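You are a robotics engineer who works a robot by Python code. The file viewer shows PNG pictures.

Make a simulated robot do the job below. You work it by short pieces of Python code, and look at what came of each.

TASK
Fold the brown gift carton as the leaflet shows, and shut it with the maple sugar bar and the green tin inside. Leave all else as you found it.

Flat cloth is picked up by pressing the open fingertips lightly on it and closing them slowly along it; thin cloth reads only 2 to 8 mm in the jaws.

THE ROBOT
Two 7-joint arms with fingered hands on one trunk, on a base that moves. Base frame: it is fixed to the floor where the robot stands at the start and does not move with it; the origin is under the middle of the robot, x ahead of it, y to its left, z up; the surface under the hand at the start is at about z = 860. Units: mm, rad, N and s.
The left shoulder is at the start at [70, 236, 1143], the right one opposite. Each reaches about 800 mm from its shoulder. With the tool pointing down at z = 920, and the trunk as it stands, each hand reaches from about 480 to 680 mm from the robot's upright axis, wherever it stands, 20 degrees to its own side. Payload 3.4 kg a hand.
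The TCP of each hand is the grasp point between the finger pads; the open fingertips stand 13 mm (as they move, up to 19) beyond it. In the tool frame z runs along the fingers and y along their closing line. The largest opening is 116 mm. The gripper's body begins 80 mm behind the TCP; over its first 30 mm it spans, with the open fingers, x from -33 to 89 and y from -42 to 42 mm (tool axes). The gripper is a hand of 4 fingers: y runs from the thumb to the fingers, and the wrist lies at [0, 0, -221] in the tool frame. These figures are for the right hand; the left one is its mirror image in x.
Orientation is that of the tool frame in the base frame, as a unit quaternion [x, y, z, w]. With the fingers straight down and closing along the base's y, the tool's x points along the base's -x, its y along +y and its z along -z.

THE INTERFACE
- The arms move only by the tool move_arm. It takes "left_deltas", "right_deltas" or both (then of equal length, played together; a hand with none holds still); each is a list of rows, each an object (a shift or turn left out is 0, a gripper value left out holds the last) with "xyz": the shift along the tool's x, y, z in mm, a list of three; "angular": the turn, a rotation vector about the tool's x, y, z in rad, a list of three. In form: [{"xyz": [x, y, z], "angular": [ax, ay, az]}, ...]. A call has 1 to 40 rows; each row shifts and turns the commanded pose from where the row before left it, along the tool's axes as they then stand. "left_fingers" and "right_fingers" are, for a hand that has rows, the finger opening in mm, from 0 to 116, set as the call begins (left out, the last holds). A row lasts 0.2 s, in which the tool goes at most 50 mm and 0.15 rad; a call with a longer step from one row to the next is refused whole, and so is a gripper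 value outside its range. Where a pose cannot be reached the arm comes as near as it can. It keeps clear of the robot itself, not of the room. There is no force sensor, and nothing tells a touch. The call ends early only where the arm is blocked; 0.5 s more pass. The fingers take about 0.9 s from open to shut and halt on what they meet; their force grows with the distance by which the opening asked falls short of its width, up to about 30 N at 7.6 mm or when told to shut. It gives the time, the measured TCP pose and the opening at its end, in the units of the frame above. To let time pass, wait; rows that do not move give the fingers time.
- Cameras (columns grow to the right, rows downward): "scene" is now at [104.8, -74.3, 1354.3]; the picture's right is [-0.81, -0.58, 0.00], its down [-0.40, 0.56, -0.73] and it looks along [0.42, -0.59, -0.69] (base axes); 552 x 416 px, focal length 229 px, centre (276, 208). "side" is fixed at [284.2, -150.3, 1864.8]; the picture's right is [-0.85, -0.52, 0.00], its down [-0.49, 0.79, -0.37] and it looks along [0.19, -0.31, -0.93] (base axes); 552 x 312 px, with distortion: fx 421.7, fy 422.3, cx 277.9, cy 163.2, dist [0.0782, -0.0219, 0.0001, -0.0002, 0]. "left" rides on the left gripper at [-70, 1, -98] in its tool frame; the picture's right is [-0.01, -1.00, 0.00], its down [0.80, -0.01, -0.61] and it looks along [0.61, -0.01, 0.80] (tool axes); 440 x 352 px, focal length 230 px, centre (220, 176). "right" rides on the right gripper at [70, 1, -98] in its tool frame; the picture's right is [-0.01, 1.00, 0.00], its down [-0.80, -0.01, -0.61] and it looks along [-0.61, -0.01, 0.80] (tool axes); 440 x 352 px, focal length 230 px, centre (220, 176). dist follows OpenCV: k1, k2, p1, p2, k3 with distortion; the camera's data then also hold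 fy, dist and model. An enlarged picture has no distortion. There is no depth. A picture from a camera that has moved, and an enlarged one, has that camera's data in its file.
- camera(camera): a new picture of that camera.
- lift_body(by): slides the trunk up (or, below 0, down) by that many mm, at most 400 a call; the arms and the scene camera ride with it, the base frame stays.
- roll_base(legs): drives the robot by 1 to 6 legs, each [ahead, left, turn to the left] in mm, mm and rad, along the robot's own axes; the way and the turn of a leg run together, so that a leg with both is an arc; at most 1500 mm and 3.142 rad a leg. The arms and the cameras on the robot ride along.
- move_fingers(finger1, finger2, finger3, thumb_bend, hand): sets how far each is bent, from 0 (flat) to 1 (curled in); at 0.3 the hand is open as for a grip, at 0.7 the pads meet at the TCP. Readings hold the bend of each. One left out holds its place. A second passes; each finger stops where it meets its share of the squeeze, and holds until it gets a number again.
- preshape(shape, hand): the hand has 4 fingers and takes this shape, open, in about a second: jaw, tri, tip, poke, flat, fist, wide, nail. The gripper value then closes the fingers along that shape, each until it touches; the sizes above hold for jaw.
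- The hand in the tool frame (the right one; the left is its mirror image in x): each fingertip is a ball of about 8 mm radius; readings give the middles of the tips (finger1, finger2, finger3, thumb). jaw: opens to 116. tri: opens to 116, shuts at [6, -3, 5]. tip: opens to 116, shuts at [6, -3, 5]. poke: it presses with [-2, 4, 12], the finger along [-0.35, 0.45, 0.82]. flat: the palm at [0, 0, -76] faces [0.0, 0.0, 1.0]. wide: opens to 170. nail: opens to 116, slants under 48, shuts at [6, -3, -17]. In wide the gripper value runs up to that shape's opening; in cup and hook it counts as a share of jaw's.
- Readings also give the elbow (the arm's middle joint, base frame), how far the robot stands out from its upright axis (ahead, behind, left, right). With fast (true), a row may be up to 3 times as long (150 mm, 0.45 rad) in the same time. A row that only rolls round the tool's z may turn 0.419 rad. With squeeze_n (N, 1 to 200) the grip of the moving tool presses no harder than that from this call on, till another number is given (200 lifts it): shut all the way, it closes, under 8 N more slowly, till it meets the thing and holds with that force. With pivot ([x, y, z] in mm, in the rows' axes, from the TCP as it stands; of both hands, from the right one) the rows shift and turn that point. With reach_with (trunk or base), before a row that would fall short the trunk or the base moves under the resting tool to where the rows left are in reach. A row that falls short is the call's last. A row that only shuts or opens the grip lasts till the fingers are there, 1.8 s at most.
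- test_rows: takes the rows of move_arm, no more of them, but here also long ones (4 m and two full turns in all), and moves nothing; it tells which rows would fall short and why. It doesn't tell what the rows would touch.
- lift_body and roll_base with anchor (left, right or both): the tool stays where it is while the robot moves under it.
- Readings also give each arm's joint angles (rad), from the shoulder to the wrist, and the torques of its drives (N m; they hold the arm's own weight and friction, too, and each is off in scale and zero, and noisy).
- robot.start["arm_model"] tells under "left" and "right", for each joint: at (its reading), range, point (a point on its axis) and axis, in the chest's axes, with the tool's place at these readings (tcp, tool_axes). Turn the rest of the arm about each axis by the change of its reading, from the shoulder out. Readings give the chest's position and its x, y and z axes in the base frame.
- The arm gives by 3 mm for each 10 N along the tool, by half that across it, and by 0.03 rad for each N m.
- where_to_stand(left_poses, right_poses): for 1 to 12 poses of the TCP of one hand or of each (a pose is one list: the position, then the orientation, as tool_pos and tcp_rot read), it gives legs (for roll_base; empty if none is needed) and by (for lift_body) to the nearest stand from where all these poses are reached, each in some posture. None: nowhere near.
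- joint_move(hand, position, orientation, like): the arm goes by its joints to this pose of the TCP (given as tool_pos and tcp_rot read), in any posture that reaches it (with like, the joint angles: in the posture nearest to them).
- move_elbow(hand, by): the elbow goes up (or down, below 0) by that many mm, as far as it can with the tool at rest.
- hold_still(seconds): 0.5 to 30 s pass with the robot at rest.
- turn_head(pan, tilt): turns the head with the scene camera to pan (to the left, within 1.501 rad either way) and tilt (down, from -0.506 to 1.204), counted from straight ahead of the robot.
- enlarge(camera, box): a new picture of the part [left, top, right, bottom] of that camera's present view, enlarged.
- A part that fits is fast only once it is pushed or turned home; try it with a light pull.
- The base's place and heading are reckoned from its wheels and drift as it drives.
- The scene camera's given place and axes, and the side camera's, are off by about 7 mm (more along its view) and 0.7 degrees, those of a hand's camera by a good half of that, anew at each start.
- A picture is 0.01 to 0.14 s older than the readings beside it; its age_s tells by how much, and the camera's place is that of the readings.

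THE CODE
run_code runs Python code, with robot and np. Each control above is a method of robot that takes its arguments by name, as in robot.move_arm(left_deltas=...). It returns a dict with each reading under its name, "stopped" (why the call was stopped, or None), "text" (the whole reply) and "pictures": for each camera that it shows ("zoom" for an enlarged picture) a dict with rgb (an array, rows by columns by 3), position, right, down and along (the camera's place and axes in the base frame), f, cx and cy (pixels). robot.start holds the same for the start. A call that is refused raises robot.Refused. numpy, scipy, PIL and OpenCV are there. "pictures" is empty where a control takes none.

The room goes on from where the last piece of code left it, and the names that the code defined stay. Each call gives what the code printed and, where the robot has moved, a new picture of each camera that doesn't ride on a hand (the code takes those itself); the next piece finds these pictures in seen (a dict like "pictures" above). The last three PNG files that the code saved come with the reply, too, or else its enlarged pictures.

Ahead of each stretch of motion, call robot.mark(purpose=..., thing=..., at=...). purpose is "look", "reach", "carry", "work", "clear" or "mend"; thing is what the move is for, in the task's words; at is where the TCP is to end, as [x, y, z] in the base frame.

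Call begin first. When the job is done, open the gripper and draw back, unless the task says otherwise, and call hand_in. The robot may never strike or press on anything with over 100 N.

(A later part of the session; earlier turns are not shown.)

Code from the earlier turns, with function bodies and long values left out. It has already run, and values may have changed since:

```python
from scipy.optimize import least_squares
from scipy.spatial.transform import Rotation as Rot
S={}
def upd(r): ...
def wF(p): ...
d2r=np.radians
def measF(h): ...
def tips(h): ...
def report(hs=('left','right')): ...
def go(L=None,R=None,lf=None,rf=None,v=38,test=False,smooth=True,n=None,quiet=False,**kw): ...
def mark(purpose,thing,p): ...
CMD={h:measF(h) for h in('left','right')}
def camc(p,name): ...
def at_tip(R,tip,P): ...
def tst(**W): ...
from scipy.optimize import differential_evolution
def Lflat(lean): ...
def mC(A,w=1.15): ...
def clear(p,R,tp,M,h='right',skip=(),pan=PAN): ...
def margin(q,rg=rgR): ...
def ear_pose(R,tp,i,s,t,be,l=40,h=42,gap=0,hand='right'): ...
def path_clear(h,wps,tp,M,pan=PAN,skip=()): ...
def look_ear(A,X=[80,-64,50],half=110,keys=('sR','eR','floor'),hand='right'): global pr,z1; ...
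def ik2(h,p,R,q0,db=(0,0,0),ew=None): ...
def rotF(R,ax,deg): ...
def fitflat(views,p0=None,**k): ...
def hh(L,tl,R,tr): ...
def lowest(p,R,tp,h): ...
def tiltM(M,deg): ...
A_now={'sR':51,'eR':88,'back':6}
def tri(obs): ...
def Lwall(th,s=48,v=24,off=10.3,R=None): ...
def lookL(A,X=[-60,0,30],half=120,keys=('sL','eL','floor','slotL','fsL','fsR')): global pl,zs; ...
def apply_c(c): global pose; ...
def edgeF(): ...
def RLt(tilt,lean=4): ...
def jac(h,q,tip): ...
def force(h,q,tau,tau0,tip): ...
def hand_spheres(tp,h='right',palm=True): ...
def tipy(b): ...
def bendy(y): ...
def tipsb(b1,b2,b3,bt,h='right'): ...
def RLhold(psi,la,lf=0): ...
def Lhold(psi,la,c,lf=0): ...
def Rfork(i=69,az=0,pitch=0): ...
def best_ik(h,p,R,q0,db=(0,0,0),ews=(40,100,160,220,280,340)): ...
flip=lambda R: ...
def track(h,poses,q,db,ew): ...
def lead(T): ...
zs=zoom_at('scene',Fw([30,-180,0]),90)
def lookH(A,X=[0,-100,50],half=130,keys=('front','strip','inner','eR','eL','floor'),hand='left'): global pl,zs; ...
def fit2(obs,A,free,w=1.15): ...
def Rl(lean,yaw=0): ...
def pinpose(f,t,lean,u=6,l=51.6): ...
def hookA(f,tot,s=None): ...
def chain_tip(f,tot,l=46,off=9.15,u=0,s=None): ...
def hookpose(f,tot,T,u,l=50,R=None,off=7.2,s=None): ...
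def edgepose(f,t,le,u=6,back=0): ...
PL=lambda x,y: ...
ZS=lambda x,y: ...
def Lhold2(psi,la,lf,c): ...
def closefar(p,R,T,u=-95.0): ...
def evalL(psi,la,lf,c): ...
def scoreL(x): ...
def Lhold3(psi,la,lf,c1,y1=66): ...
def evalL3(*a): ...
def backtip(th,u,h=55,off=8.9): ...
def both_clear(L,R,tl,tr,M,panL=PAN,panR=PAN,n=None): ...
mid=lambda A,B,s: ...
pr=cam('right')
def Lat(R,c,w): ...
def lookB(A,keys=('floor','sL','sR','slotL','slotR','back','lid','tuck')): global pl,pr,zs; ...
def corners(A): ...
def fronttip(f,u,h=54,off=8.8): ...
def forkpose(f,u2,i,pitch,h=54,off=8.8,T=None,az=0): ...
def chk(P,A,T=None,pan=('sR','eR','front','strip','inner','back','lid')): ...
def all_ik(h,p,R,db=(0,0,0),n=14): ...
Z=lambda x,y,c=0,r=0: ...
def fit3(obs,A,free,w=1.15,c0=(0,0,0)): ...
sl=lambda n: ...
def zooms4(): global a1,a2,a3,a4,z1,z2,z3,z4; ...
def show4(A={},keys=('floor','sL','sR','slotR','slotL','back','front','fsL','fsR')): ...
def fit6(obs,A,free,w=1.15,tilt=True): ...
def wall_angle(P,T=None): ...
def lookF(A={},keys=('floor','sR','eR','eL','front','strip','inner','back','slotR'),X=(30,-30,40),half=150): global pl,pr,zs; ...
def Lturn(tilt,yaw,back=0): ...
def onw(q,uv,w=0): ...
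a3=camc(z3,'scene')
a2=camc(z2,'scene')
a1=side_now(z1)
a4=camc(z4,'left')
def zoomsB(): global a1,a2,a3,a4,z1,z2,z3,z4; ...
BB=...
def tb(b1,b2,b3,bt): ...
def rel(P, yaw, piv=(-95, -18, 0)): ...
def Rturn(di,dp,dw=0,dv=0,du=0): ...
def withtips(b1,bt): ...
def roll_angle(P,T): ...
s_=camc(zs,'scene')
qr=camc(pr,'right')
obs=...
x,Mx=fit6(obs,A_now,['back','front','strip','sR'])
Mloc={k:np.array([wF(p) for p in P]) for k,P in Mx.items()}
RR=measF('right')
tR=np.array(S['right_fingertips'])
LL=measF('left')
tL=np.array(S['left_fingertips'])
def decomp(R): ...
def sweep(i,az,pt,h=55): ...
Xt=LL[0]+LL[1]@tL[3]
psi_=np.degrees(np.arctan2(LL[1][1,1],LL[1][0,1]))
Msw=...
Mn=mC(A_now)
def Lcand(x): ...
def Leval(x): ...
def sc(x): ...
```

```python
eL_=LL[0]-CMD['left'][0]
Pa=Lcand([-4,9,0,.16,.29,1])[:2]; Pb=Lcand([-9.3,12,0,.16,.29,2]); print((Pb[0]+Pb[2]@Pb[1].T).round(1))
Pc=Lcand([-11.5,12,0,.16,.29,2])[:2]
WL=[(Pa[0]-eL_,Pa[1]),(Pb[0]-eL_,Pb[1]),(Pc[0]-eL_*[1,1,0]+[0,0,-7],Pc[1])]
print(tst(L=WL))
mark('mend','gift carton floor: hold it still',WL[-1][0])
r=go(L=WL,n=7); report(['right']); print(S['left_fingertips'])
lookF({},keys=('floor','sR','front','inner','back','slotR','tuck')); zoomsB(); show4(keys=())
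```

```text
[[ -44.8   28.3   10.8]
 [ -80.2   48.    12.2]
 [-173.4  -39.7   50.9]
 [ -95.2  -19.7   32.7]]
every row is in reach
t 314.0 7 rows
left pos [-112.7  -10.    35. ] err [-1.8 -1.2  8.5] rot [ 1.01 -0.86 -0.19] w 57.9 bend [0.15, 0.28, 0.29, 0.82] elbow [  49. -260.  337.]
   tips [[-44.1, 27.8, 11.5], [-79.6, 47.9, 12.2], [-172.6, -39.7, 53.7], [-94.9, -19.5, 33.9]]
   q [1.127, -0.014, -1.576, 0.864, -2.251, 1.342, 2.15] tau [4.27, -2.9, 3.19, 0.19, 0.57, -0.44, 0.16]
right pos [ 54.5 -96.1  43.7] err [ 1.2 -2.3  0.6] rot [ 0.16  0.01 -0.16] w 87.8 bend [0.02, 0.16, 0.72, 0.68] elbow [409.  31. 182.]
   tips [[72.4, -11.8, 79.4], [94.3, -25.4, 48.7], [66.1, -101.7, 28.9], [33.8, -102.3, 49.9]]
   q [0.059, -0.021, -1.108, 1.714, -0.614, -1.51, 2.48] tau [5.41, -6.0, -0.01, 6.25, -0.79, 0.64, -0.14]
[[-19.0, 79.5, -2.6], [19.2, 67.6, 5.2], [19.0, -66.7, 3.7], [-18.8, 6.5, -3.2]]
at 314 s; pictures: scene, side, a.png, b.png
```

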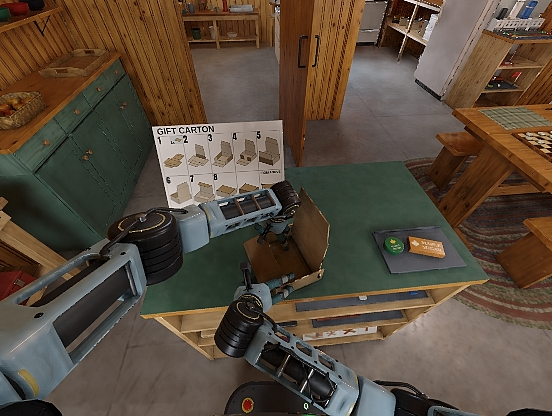

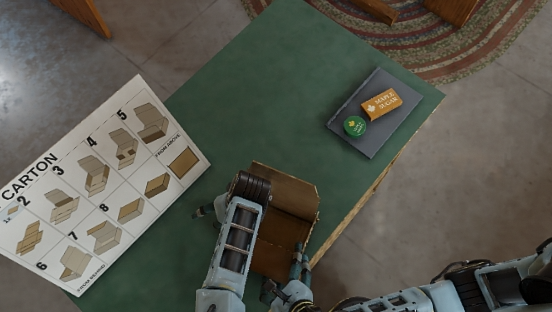

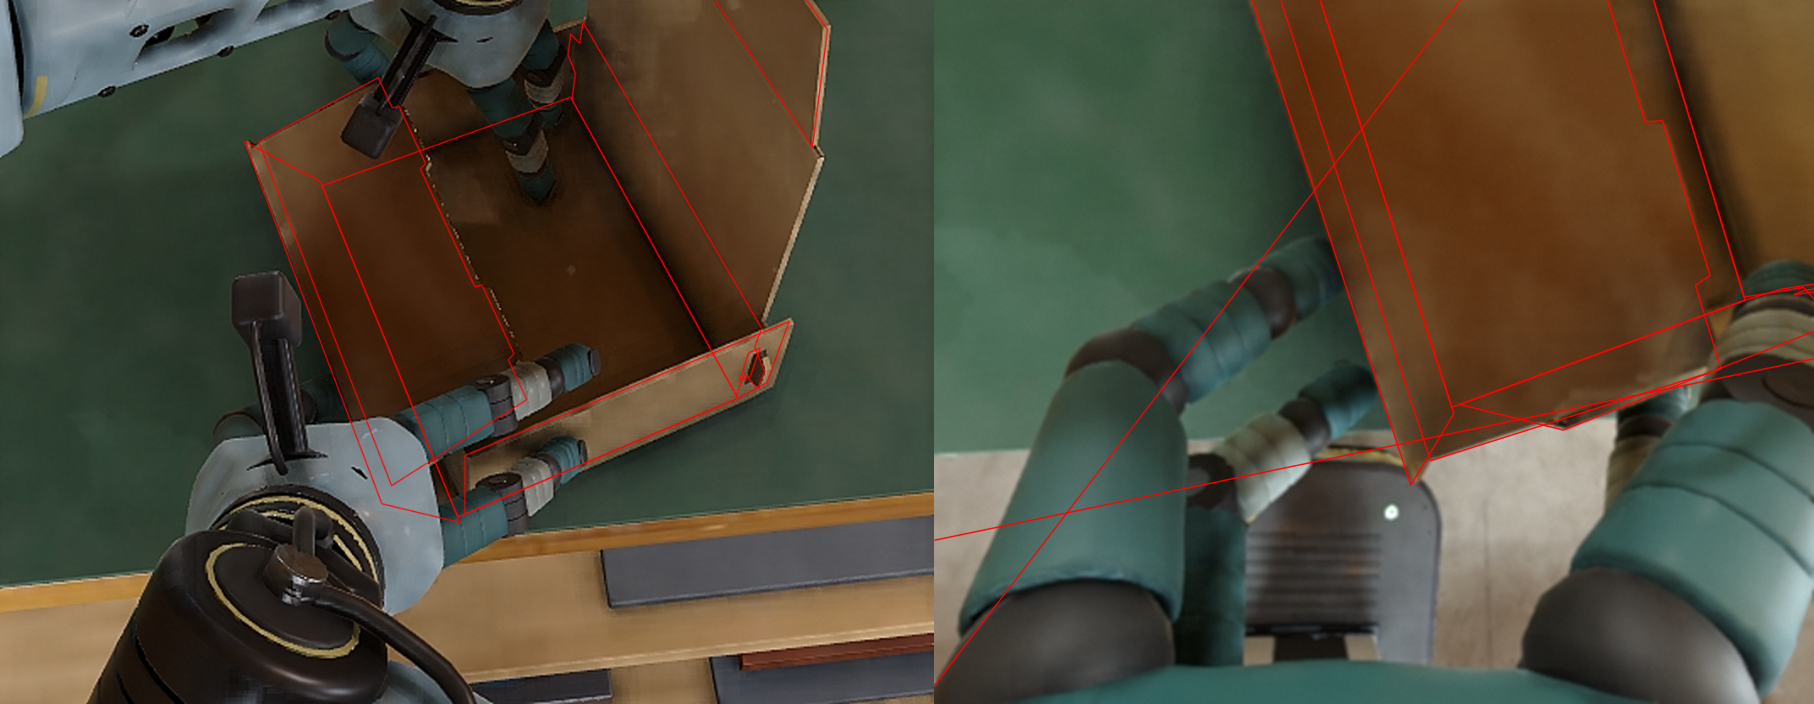

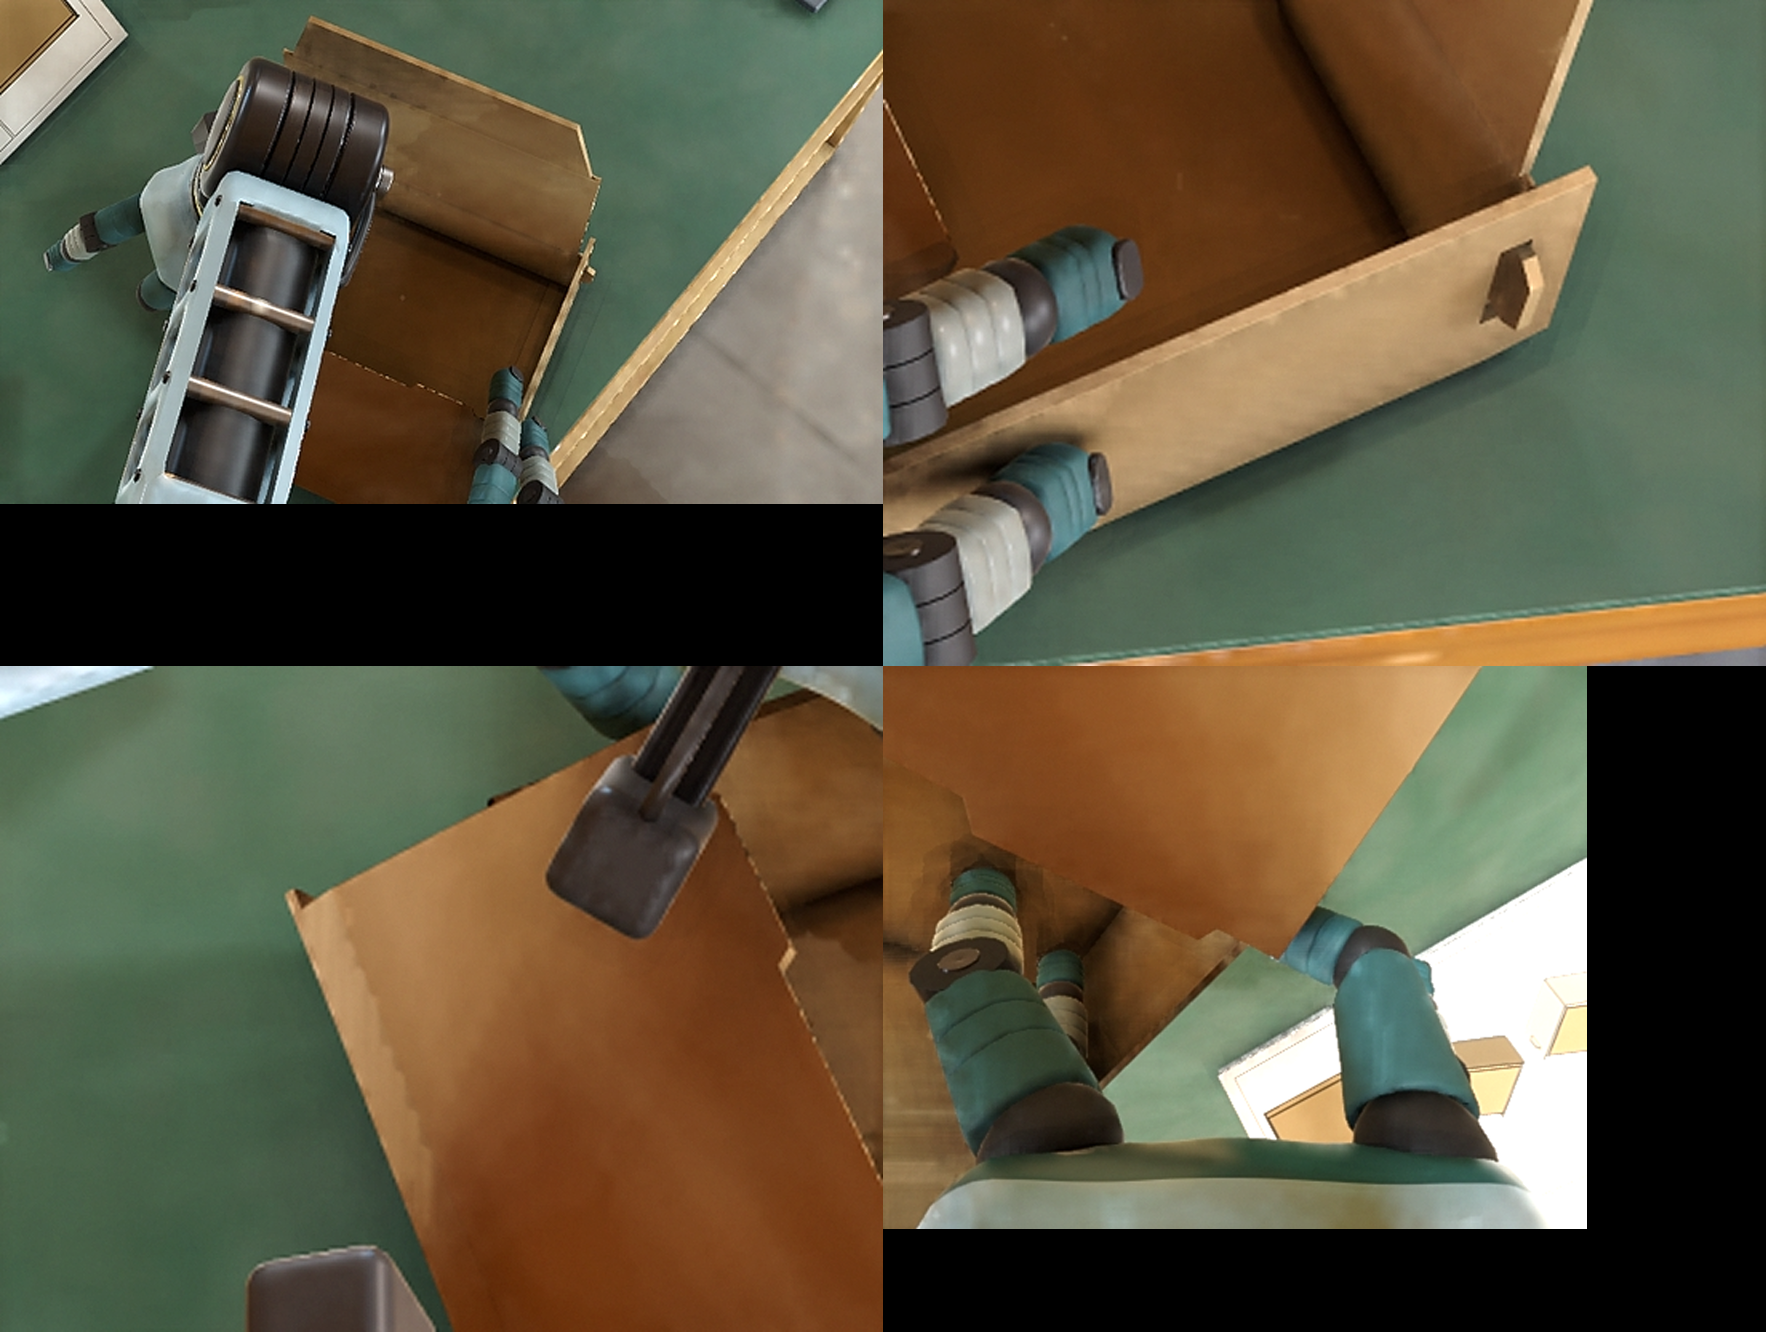

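```python
import inspect
lookF(); zoomsB(); show4(keys=())
report()
print(BB)
```

```text
left pos [-112.7  -10.    35. ] err [-1.8 -1.2  8.5] rot [ 1.01 -0.86 -0.19] w 57.9 bend [0.15, 0.28, 0.29, 0.82] elbow [  49. -260.  337.]
   tips [[-44.1, 27.8, 11.5], [-79.6, 47.9, 12.2], [-172.6, -39.7, 53.7], [-94.9, -19.5, 33.9]]
   q [1.127, -0.014, -1.576, 0.864, -2.251, 1.342, 2.15] tau [4.27, -2.9, 3.19, 0.19, 0.57, -0.44, 0.16]
right pos [ 54.5 -96.1  43.7] err [ 1.2 -2.3  0.6] rot [ 0.16  0.01 -0.16] w 87.8 bend [0.02, 0.16, 0.72, 0.68] elbow [409.  31. 182.]
   tips [[72.4, -11.8, 79.4], [94.3, -25.4, 48.7], [66.1, -101.7, 28.9], [33.8, -102.3, 49.9]]
   q [0.059, -0.021, -1.108, 1.714, -0.614, -1.51, 2.48] tau [5.41, -6.0, -0.01, 6.25, -0.79, 0.64, -0.14]
[[  0.    92.   -11.5 ]
 [  0.08  86.    -5.7 ]
 [  0.14  81.    -3.4 ]
 [  0.3   66.     5.  ]
 [  0.45  44.     6.5 ]
 [  0.53  33.     6.  ]
 [  0.6   23.5    5.3 ]
 [  0.67  10.5    5.  ]
 [  0.73   5.9    3.9 ]
 [  0.76   0.7    0.6 ]
 [  0.82  -6.9   -4.6 ]]
at 314 s; pictures: a.png, b.png
```

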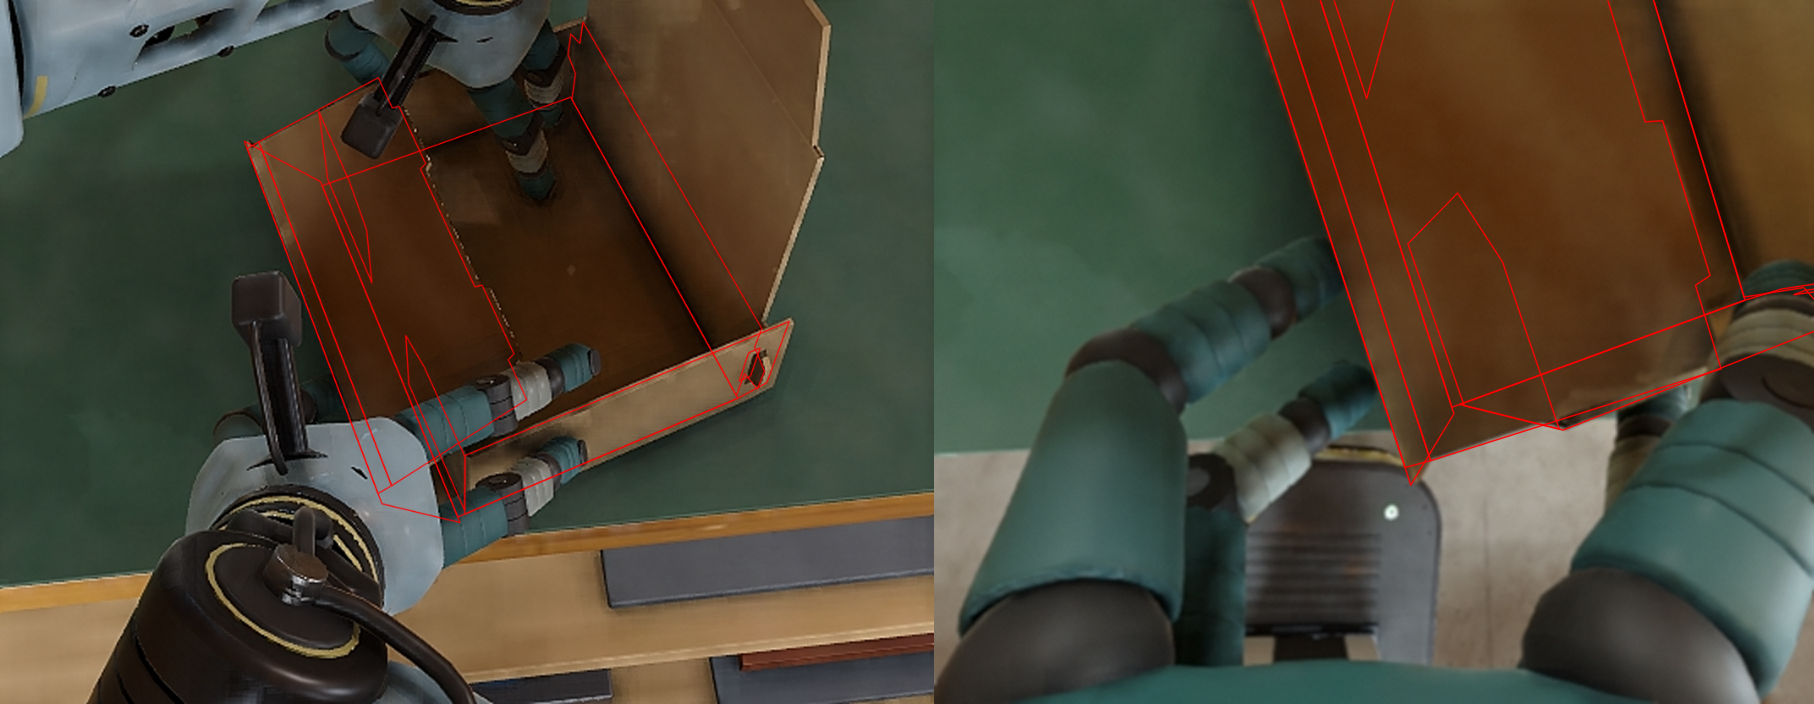

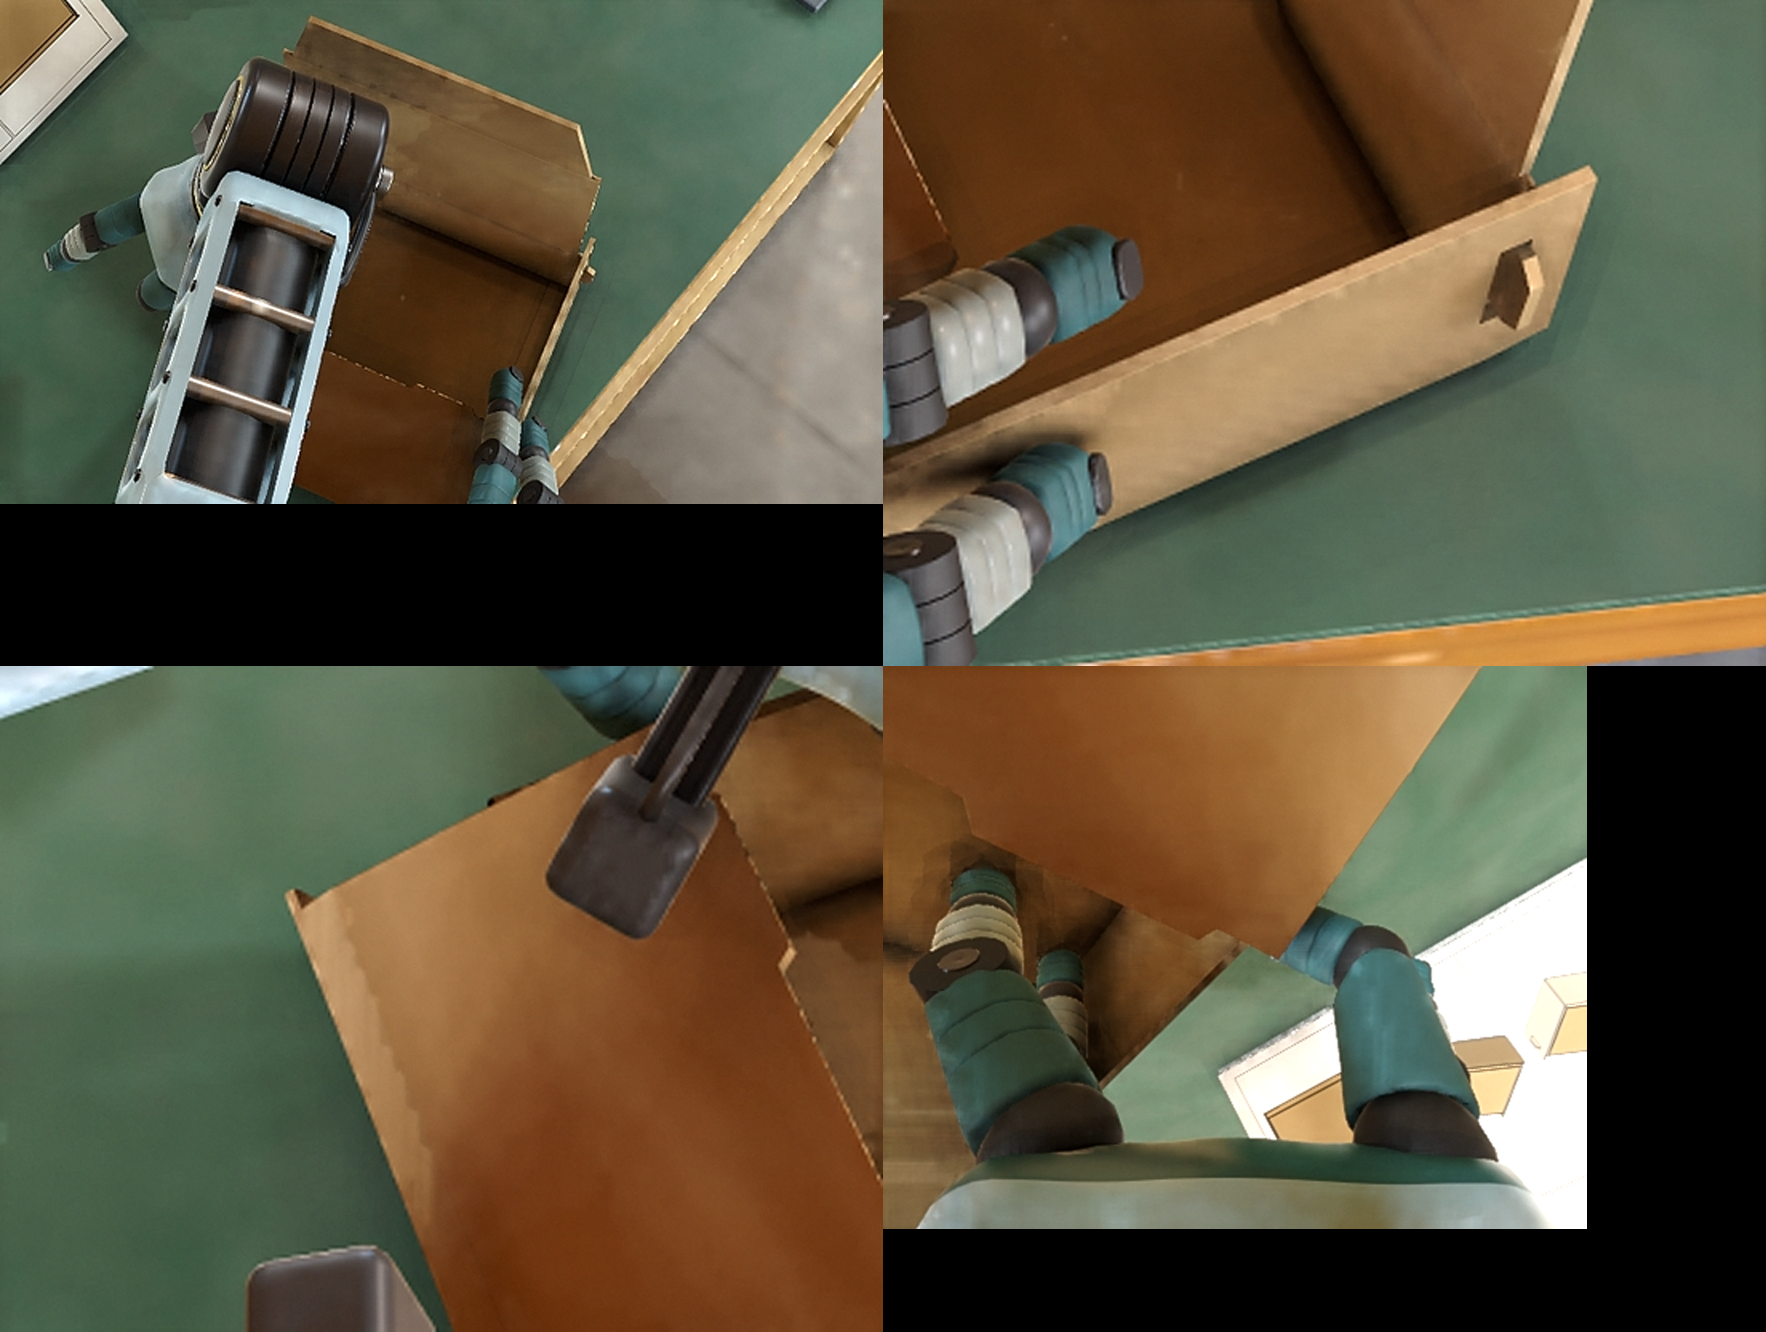

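```python
RR=measF('right'); tR=np.array(S['right_fingertips']); LL=measF('left'); tL=np.array(S['left_fingertips'])
print(RR[1].round(2)); print(tR); print(decomp(RR[1]))
chk(RR,{},tR)
for i,az,pt in[(54,-17,11),(54,-10,11),(54,-5,11),(50,-10,12),(60,-10,8),(60,-5,5),(65,-5,5),(69,0,0)]:
    print(i,az,pt,sweep(i,az,pt))
    T=tR.copy(); T[1]=tb(0,.36,0,0)[1]; P=forkpose(90,94,i,pt,h=55,off=8,T=T,az=az); print('   ',P[0].round(0),lowest(*P,T,'right'),end=' '); chk(P,{'front':90,'strip':98},T)
```

```text
[[-0.78  0.3  -0.56]
 [ 0.12  0.94  0.33]
 [ 0.62  0.19 -0.76]]
[[ 18.6  90.9  -9.6]
 [-19.   79.   -2.8]
 [-18.8  -4.6   3.1]
 [ 19.1 -10.8   4.8]]
[ 54.4 -17.3  11.2]
{'sR': (-1.6, '2d0.0'), 'eR': (18.2, '2d0.7'), 'front': (-2.8, 'Td0.0'), 'strip': (-1.2, 'Td0.0'), 'inner': (1.5, '1d0.4')} hh 84.2 [[72.0, -12.0, 79.0], [94.0, -25.0, 49.0], [66.0, -102.0, 29.0], [34.0, -102.0, 50.0]]
54 -17 11 [(-3.5, '1d0.6'), [[72.0, -11.0, 74.0], [94.0, -24.0, 43.0], [34.0, -101.0, 45.0]], (0.6, '1d0.4'), (5.6, '1d0.3'), (11.2, '1d0.1'), (12.4, '2d0.3'), (9.7, '2d0.1'), [[85.0, 16.0, 85.0], [94.0, -21.0, 43.0], [47.0, -75.0, 56.0]]]
    [ 66. -69.  50.] (27.0, '3d0.0') {'sR': (-1.8, '2d0.0'), 'eR': (1.0, 'Td0.0'), 'front': (-1.8, '3d0.0'), 'strip': (3.4, 'Td0.0'), 'inner': (7.5, 'Td0.0')} hh 82.7 [[83.0, 16.0, 85.0], [94.0, -15.0, 44.0], [77.0, -74.0, 35.0], [45.0, -75.0, 56.0]]
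54 -10 11 [(-0.1, '1d0.7'), [[70.0, -7.0, 75.0], [94.0, -17.0, 44.0], [44.0, -101.0, 45.0]], (4.0, '1d0.6'), (8.7, '1d0.4'), (14.0, '1d0.3'), (12.0, '2d0.1'), (8.9, '2d0.1'), [[80.0, 20.0, 86.0], [94.0, -16.0, 44.0], [54.0, -75.0, 56.0]]]
    [ 72. -66.  50.] (27.7, '3d0.0') {'sR': (-2.2, '3d0.0'), 'eR': (-2.6, '3d0.0'), 'front': (-5.7, '3d0.0'), 'strip': (3.4, 'Td0.0'), 'inner': (7.5, 'Td0.0')} hh 87.8 [[79.0, 20.0, 86.0], [94.0, -10.0, 45.0], [85.0, -70.0, 36.0], [52.0, -75.0, 56.0]]
54 -5 11 [(1.9, '1d0.7'), [[69.0, -5.0, 75.0], [94.0, -13.0, 45.0], [51.0, -101.0, 45.0]], (5.7, '1d0.6'), (10.3, '1d0.4'), (15.0, '2d0.3'), (11.6, '2d0.1'), (8.4, '2d0.1'), [[76.0, 22.0, 86.0], [94.0, -12.0, 45.0], [59.0, -75.0, 56.0]]]
    [ 77. -65.  51.] (28.3, '3d0.0') {'sR': (-4.0, '3d0.0'), 'eR': (-4.0, '3d0.0'), 'front': (-7.7, '3d0.0'), 'strip': (3.4, 'Td0.0'), 'inner': (7.3, '2d0.0')} hh 91.8 [[76.0, 22.0, 86.0], [94.0, -7.0, 46.0], [90.0, -68.0, 36.0], [58.0, -75.0, 56.0]]
50 -10 12 [(-0.3, '1d0.7'), [[72.0, -7.0, 76.0], [94.0, -16.0, 43.0], [45.0, -101.0, 45.0]], (4.0, '1d0.4'), (8.9, '1d0.3'), (14.3, '1d0.3'), (13.1, '2d0.1'), (9.8, '2d0.1'), [[82.0, 19.0, 87.0], [94.0, -15.0, 43.0], [55.0, -75.0, 56.0]]]
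    [ 73. -66.  49.] (25.8, '3d0.0') {'sR': (-3.3, '3d0.0'), 'eR': (-3.6, '3d0.0'), 'front': (-6.7, '3d0.0'), 'strip': (3.4, 'Td0.0'), 'inner': (7.5, 'Td0.0')} hh 89.0 [[81.0, 19.0, 87.0], [94.0, -9.0, 44.0], [85.0, -69.0, 34.0], [54.0, -75.0, 56.0]]
60 -10 8 [(0.2, '1d0.7'), [[68.0, -5.0, 71.0], [94.0, -18.0, 43.0], [42.0, -101.0, 45.0]], (3.6, '1d0.6'), (7.7, '1d0.4'), (12.5, '1d0.3'), (10.7, '2d0.3'), (8.2, '2d0.1'), [[76.0, 21.0, 82.0], [94.0, -17.0, 44.0], [51.0, -75.0, 56.0]]]
    [ 71. -67.  52.] (30.9, '3d0.0') {'sR': (-1.8, '2d0.0'), 'eR': (-0.7, '3d0.0'), 'front': (-3.8, '3d0.0'), 'strip': (3.4, 'Td0.0'), 'inner': (7.4, '2d0.1')} hh 74.0 [[75.0, 21.0, 82.0], [94.0, -11.0, 45.0], [84.0, -72.0, 39.0], [50.0, -75.0, 56.0]]
60 -5 5 [(0.8, '1d0.9'), [[66.0, -2.0, 66.0], [94.0, -14.0, 40.0], [50.0, -101.0, 45.0]], (3.8, '1d0.7'), (7.4, '1d0.6'), (11.8, '1d0.4'), (12.2, '2d0.3'), (9.5, '2d0.1'), [[73.0, 24.0, 77.0], [94.0, -14.0, 41.0], [56.0, -75.0, 56.0]]]
    [ 75. -65.  52.] (31.0, '3d0.0') {'sR': (-2.0, '3d0.0'), 'eR': (-2.0, '3d0.0'), 'front': (-5.7, '3d0.0'), 'strip': (3.4, 'Td0.0'), 'inner': (7.5, 'Td0.0')} hh 76.3 [[72.0, 24.0, 77.0], [94.0, -9.0, 42.0], [90.0, -70.0, 39.0], [56.0, -75.0, 56.0]]
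65 -5 5 [(2.4, '1d0.9'), [[64.0, -2.0, 66.0], [94.0, -15.0, 43.0], [49.0, -101.0, 45.0]], (5.2, '1d0.7'), (8.6, '1d0.4'), (12.1, '2d0.4'), (9.7, '2d0.3'), (7.4, '2d0.1'), [[70.0, 24.0, 78.0], [94.0, -15.0, 44.0], [55.0, -75.0, 56.0]]]
    [ 74. -66.  53.] (34.0, '3d0.0') {'sR': (-1.8, '2d0.0'), 'eR': (-1.7, '3d0.0'), 'front': (-5.4, '3d0.0'), 'strip': (3.4, 'Td0.0'), 'inner': (6.9, '2d0.1')} hh 65.6 [[69.0, 24.0, 78.0], [94.0, -9.0, 45.0], [89.0, -71.0, 42.0], [54.0, -75.0, 56.0]]
69 0 0 [(3.3, '1d1.0'), [[61.0, 0.0, 58.0], [94.0, -11.0, 38.0], [56.0, -101.0, 45.0]], (5.2, '1d0.9'), (7.0, '1d0.6'), (9.5, '1d0.4'), (9.9, '2d0.4'), (7.6, '2d0.3'), [[64.0, 27.0, 69.0], [94.0, -13.0, 41.0], [59.0, -75.0, 56.0]]]
    [ 78. -64.  54.] (33.7, '2d0.0') {'sR': (-1.8, '2d0.0'), 'eR': (0.3, '3d0.0'), 'front': (-2.9, '3d0.0'), 'strip': (3.4, 'Td0.0'), 'inner': (7.5, 'Td0.0')} hh 59.0 [[64.0, 27.0, 69.0], [94.0, -7.0, 42.0], [95.0, -69.0, 44.0], [59.0, -75.0, 56.0]]
at 314 s; pictures: none, as the robot has not moved
```

```python
R0=RR[1]
T=tR.copy()
P1=at_tip(Rfork(54.4,-17.3,12),T[3],fronttip(68,37.5,59,6.5))
P2=at_tip(Rfork(54.4,-17.3,13),T[3],fronttip(77,41,58,6.5))
print(P1[0].round(1),P2[0].round(1),CMD['right'][0].round(1))
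T2=T.copy(); T2[1]=tb(0,.28,0,0)[1]
chk(P2,{'front':77},T2)
print(tst(R=[P1,P2]))
mark('work','brown gift carton: front wall',P2[0])
upd(robot.move_fingers(thumb_bend=.68,hand='right')); report(['right'])
go(R=[P1,P2],v=6)
report(['left'])
lookF({'front':77})
```

```text
[ 58.2 -88.8  47.4] [ 61.7 -79.9  50.3] [ 53.4 -93.8  43.2]
{'sR': (-1.4, '2d0.0'), 'eR': (11.9, '3d0.0'), 'front': (-2.6, 'Td0.0'), 'strip': (0.2, 'Td0.0'), 'inner': (4.7, 'Td0.0')} hh 82.6 [[80.0, 3.0, 89.0], [94.0, -17.0, 50.0], [73.0, -85.0, 35.0], [41.0, -86.0, 56.0]]
every row is in reach
right pos [ 54.4 -96.   43.8] err [ 1.  -2.1  0.7] rot [ 0.02  0.05 -0.23] w 88.1 bend [0.02, 0.16, 0.72, 0.68] elbow [409.  31. 182.]
   tips [[72.3, -11.6, 79.3], [94.2, -25.3, 48.6], [65.9, -101.7, 29.0], [33.7, -102.1, 50.0]]
   q [0.059, -0.023, -1.107, 1.716, -0.613, -1.51, 2.48] tau [5.36, -5.89, 0.03, 6.19, -1.0, 0.69, -0.19]
t 316.1 4 rows
right pos [ 63.7 -81.2  50.7] err [ 2.  -1.2  0.5] rot [ 0.16  0.17 -0.08] w 87.9 bend [0.02, 0.24, 0.72, 0.69] elbow [415.  40. 183.]
   tips [[81.9, 1.8, 89.2], [99.6, -15.5, 52.8], [75.2, -86.3, 35.7], [43.5, -87.9, 55.5]]
   q [0.059, 0.023, -1.122, 1.777, -0.627, -1.55, 2.463] tau [4.68, -4.32, 0.94, 6.07, -1.17, 0.4, -0.12]
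left pos [-111.8   -9.    32.3] err [-1.  -0.2  5.8] rot [ 1.35 -1.    0.02] w 58.2 bend [0.13, 0.27, 0.29, 0.83] elbow [  49. -255.  334.]
   tips [[-42.2, 30.3, 9.2], [-78.9, 49.1, 9.9], [-171.7, -39.0, 50.7], [-91.9, -16.8, 32.3]]
   q [1.126, -0.012, -1.574, 0.866, -2.251, 1.34, 2.155] tau [5.06, -1.49, 2.45, -0.44, 0.26, 0.04, 0.01]
at 316 s; pictures: scene, side, a.png
```

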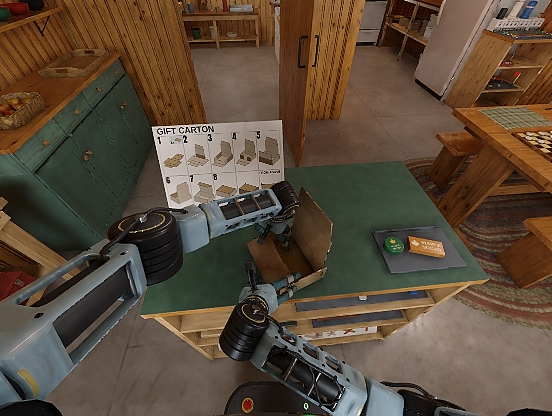

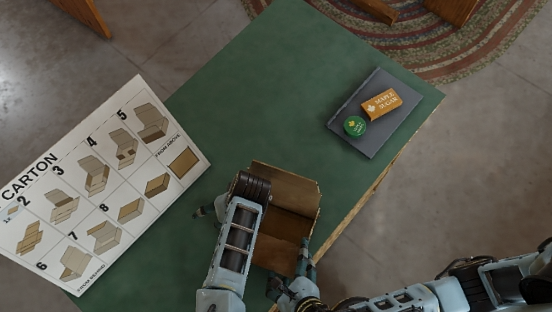

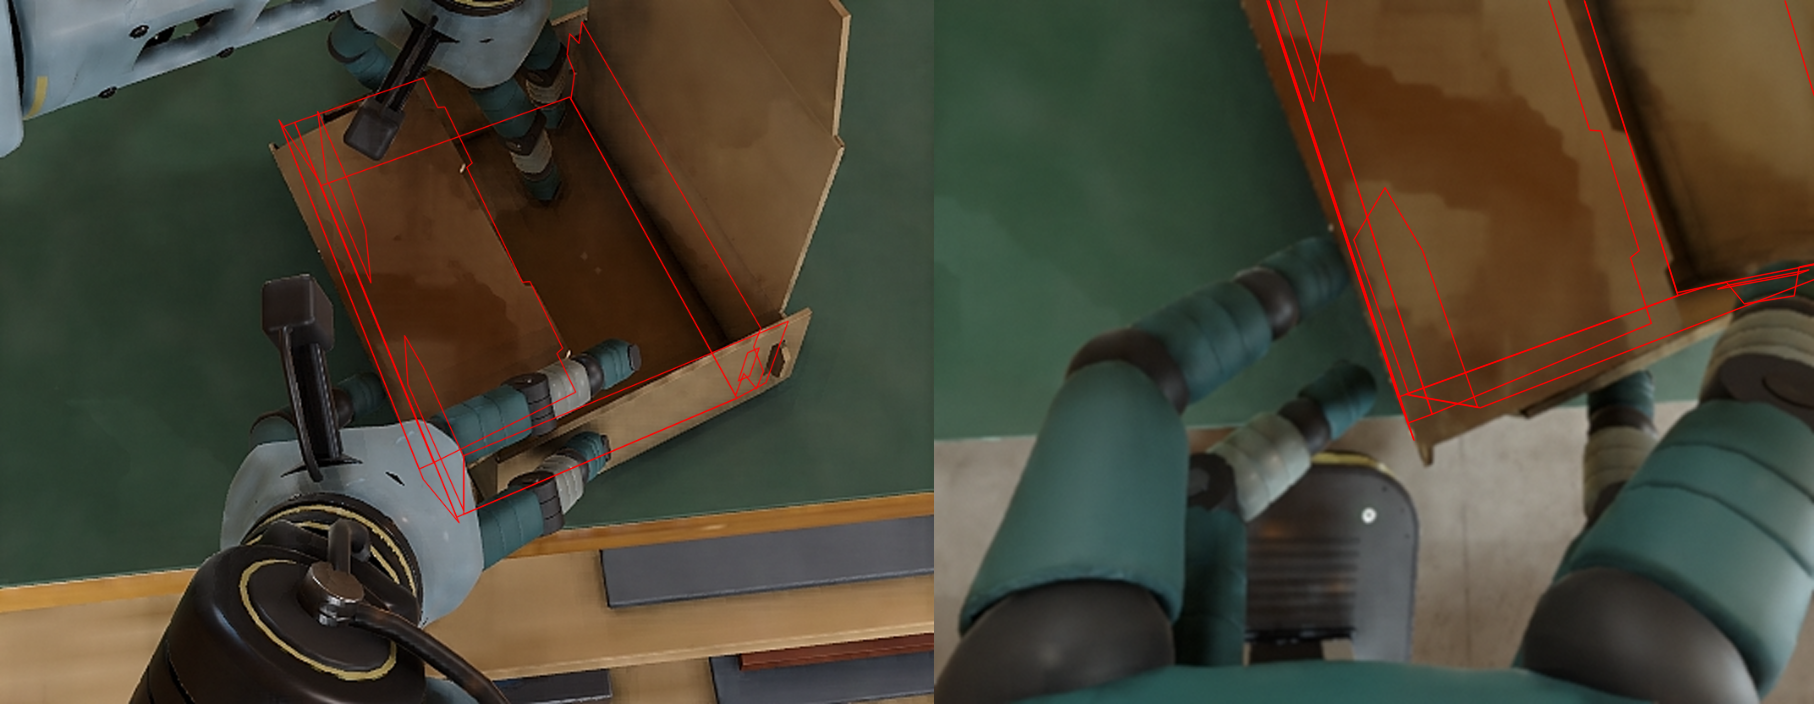

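```python
zoomsB(); show4(keys=())
```

```text
at 316 s; pictures: b.png
```

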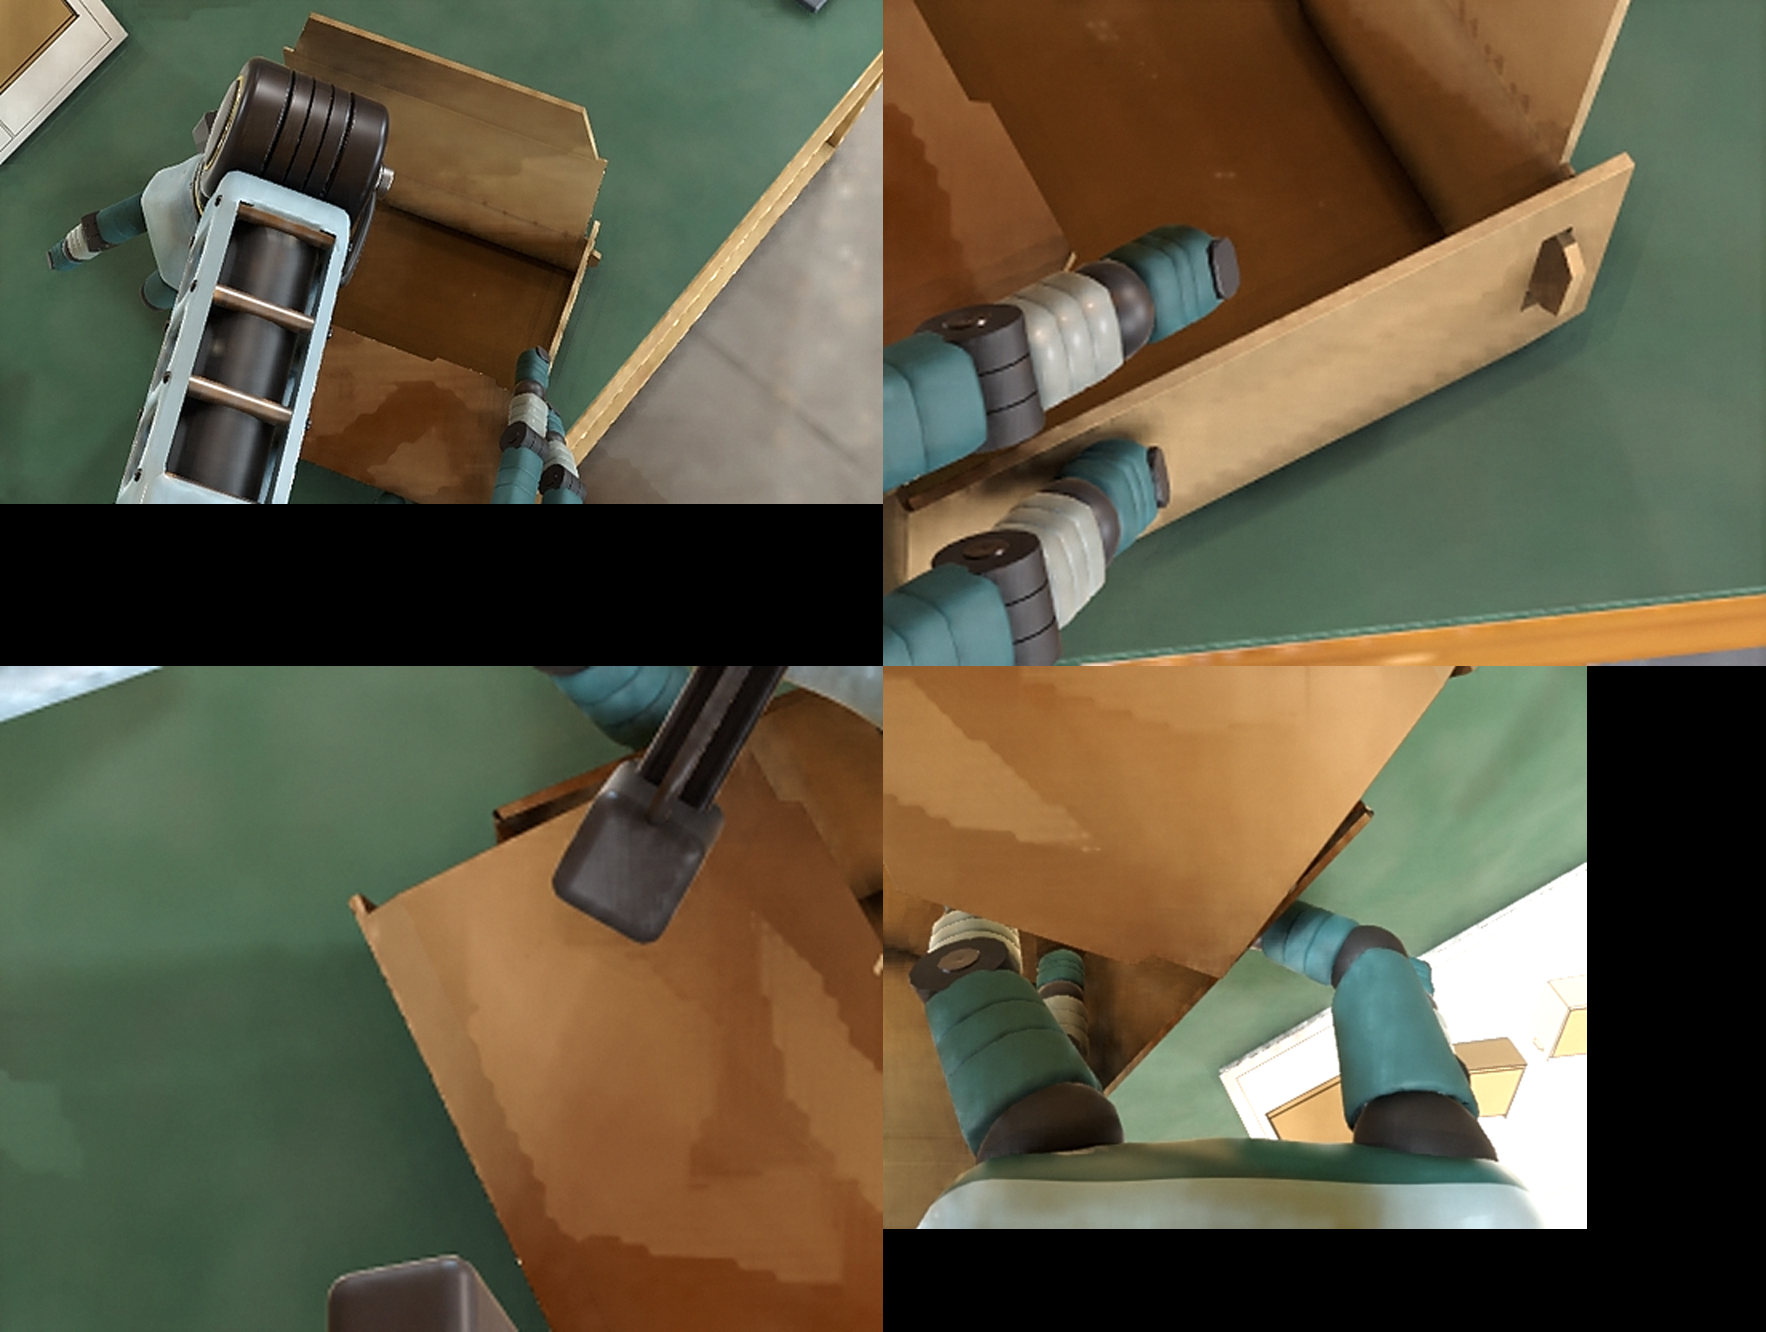

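```python
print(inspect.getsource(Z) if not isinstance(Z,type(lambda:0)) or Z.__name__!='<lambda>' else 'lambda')
print(Z(1628,158,1,0), a2['rgb'].shape, a1['rgb'].shape)
obs=[(a2,('sR',2),Z(1628,158,1,0)),(a2,('sR',1),Z(895,497,1,0)),(a2,('inner',8),Z(1073,255,1,0)),(a2,('inner',7),Z(990,102,1,0)),
 (a3,('front',1),Z(353,899,0,1)),(a3,('sL',1),Z(497,812,0,1)),
 (a1,('sR',2),Z(596,222,0,0)),(a1,('lid',2),Z(603,162,0,0)),(a1,('tuck',2),Z(584,110,0,0)),(a1,('tuck',1),Z(312,16,0,0)),
 (a4,('sL',1),Z(1368,814,1,1)),(a4,('inner',1),Z(1220,979,1,1)),
 (camc(pr,'right'),('front',2),PL(1429,462)),(camc(pr,'right'),('sR',1),PL(1527,415))]
x,MM=fit6(obs,A_now,['front','strip','back','sL','sR'],tilt=False)
x,MM=fit6(obs,A_now,['front','strip','back','sL','sR'],tilt=True)
```

```text
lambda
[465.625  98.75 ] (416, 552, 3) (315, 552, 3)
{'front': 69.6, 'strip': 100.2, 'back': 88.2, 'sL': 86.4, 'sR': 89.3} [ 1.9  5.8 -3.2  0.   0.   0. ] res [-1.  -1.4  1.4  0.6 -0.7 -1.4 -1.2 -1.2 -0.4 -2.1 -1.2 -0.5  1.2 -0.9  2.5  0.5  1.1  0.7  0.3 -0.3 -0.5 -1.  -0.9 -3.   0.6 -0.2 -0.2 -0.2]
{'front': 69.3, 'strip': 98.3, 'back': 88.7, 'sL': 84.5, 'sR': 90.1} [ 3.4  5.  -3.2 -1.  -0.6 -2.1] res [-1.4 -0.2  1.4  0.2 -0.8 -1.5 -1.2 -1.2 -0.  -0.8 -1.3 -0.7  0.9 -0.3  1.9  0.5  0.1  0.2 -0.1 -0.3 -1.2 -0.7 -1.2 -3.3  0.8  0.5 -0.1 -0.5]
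at 316 s; pictures: none, as the robot has not moved
```

```python
apply_c((2.4,5.5,-3.2)); A_now.update(front=69.5,strip=99.5,sL=86)
RR=measF('right'); tR=np.array(S['right_fingertips']); LL=measF('left'); tL=np.array(S['left_fingertips'])
report(); print(decomp(RR[1]),decomp(CMD['right'][1]), edgeF())
e=RR[0]-CMD['right'][0]
th=tips('right')[3]; print(th, fronttip(69.5,th[0],58,6.5))
i0,az0,pt0=decomp(RR[1])
W=[]
for s in(.33,.66,1):
    f=69.5+s*(84-69.5); P=at_tip(Rfork(i0,az0-4.3*s,pt0+1.2*s),tR[3],fronttip(f,th[0],58,6.5)); T=tR.copy(); T[1]=tb(0,.24+.1*s,0,0)[1]
    chk(P,{'front':f},T); W.append((P[0]-e,P[1]))
print(tst(R=W))
for f in(70,75,80,85,90):
    print(f,clear(*LL,tL,mC({**A_now,'front':f,'strip':98}),'left',pan=['inner']))
```

```text
left pos [-114.9   -8.1   32.3] err [-1.  -0.2  5.8] rot [ 1.29 -1.08  0.02] w 58.2 bend [0.13, 0.27, 0.29, 0.83] elbow [  32. -262.  334.]
   tips [[-43.2, 27.3, 9.2], [-78.8, 48.1, 9.9], [-176.3, -34.7, 50.7], [-95.4, -17.0, 32.3]]
   q [1.126, -0.012, -1.574, 0.866, -2.251, 1.34, 2.155] tau [5.06, -1.49, 2.45, -0.44, 0.26, 0.04, 0.01]
right pos [ 56.4 -90.   50.7] err [ 1.9 -1.4  0.5] rot [ 0.17  0.17 -0.08] w 87.9 bend [0.02, 0.24, 0.72, 0.69] elbow [414.  11. 183.]
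   tips [[79.2, -8.1, 89.2], [95.8, -26.4, 52.8], [67.5, -95.7, 35.7], [35.8, -95.6, 55.5]]
   q [0.059, 0.023, -1.122, 1.777, -0.627, -1.55, 2.463] tau [4.68, -4.32, 0.94, 6.07, -1.17, 0.4, -0.12]
[ 55.  -20.5  13.4] [ 55.2 -20.4  13.2] (np.float64(116.67227025880818), np.float64(0.3642471936945246))
[ 35.847 -95.577  55.473] [ 35.847 -93.3    53.201]
{'sR': (-1.3, '2d0.0'), 'eR': (14.7, 'Td0.0'), 'front': (-2.6, 'Td0.0'), 'strip': (0.2, 'Td0.0'), 'inner': (4.6, 'Td0.0')} hh 81.2 [[81.0, -3.0, 89.0], [95.0, -24.0, 51.0], [67.0, -90.0, 35.0], [36.0, -89.0, 55.0]]
{'sR': (-1.9, '2d0.0'), 'eR': (10.1, 'Td0.0'), 'front': (-2.6, 'Td0.0'), 'strip': (0.2, 'Td0.0'), 'inner': (4.6, 'Td0.0')} hh 78.8 [[84.0, 1.0, 91.0], [94.0, -23.0, 51.0], [67.0, -86.0, 37.0], [36.0, -84.0, 57.0]]
{'sR': (-2.7, '2d0.0'), 'eR': (5.3, 'Td0.0'), 'front': (-2.6, 'Td0.0'), 'strip': (0.2, 'Td0.0'), 'inner': (4.6, 'Td0.0')} hh 76.6 [[86.0, 4.0, 93.0], [93.0, -24.0, 51.0], [67.0, -81.0, 38.0], [36.0, -79.0, 58.0]]
every row is in reach
70 {'inner': (16.2, '1p0.8')}
75 {'inner': (11.9, '1p0.7')}
80 {'inner': (8.2, '1p0.5')}
85 {'inner': (5.2, '1p0.3')}
90 {'inner': (2.8, '1p0.2')}
at 316 s; pictures: scene, side
```

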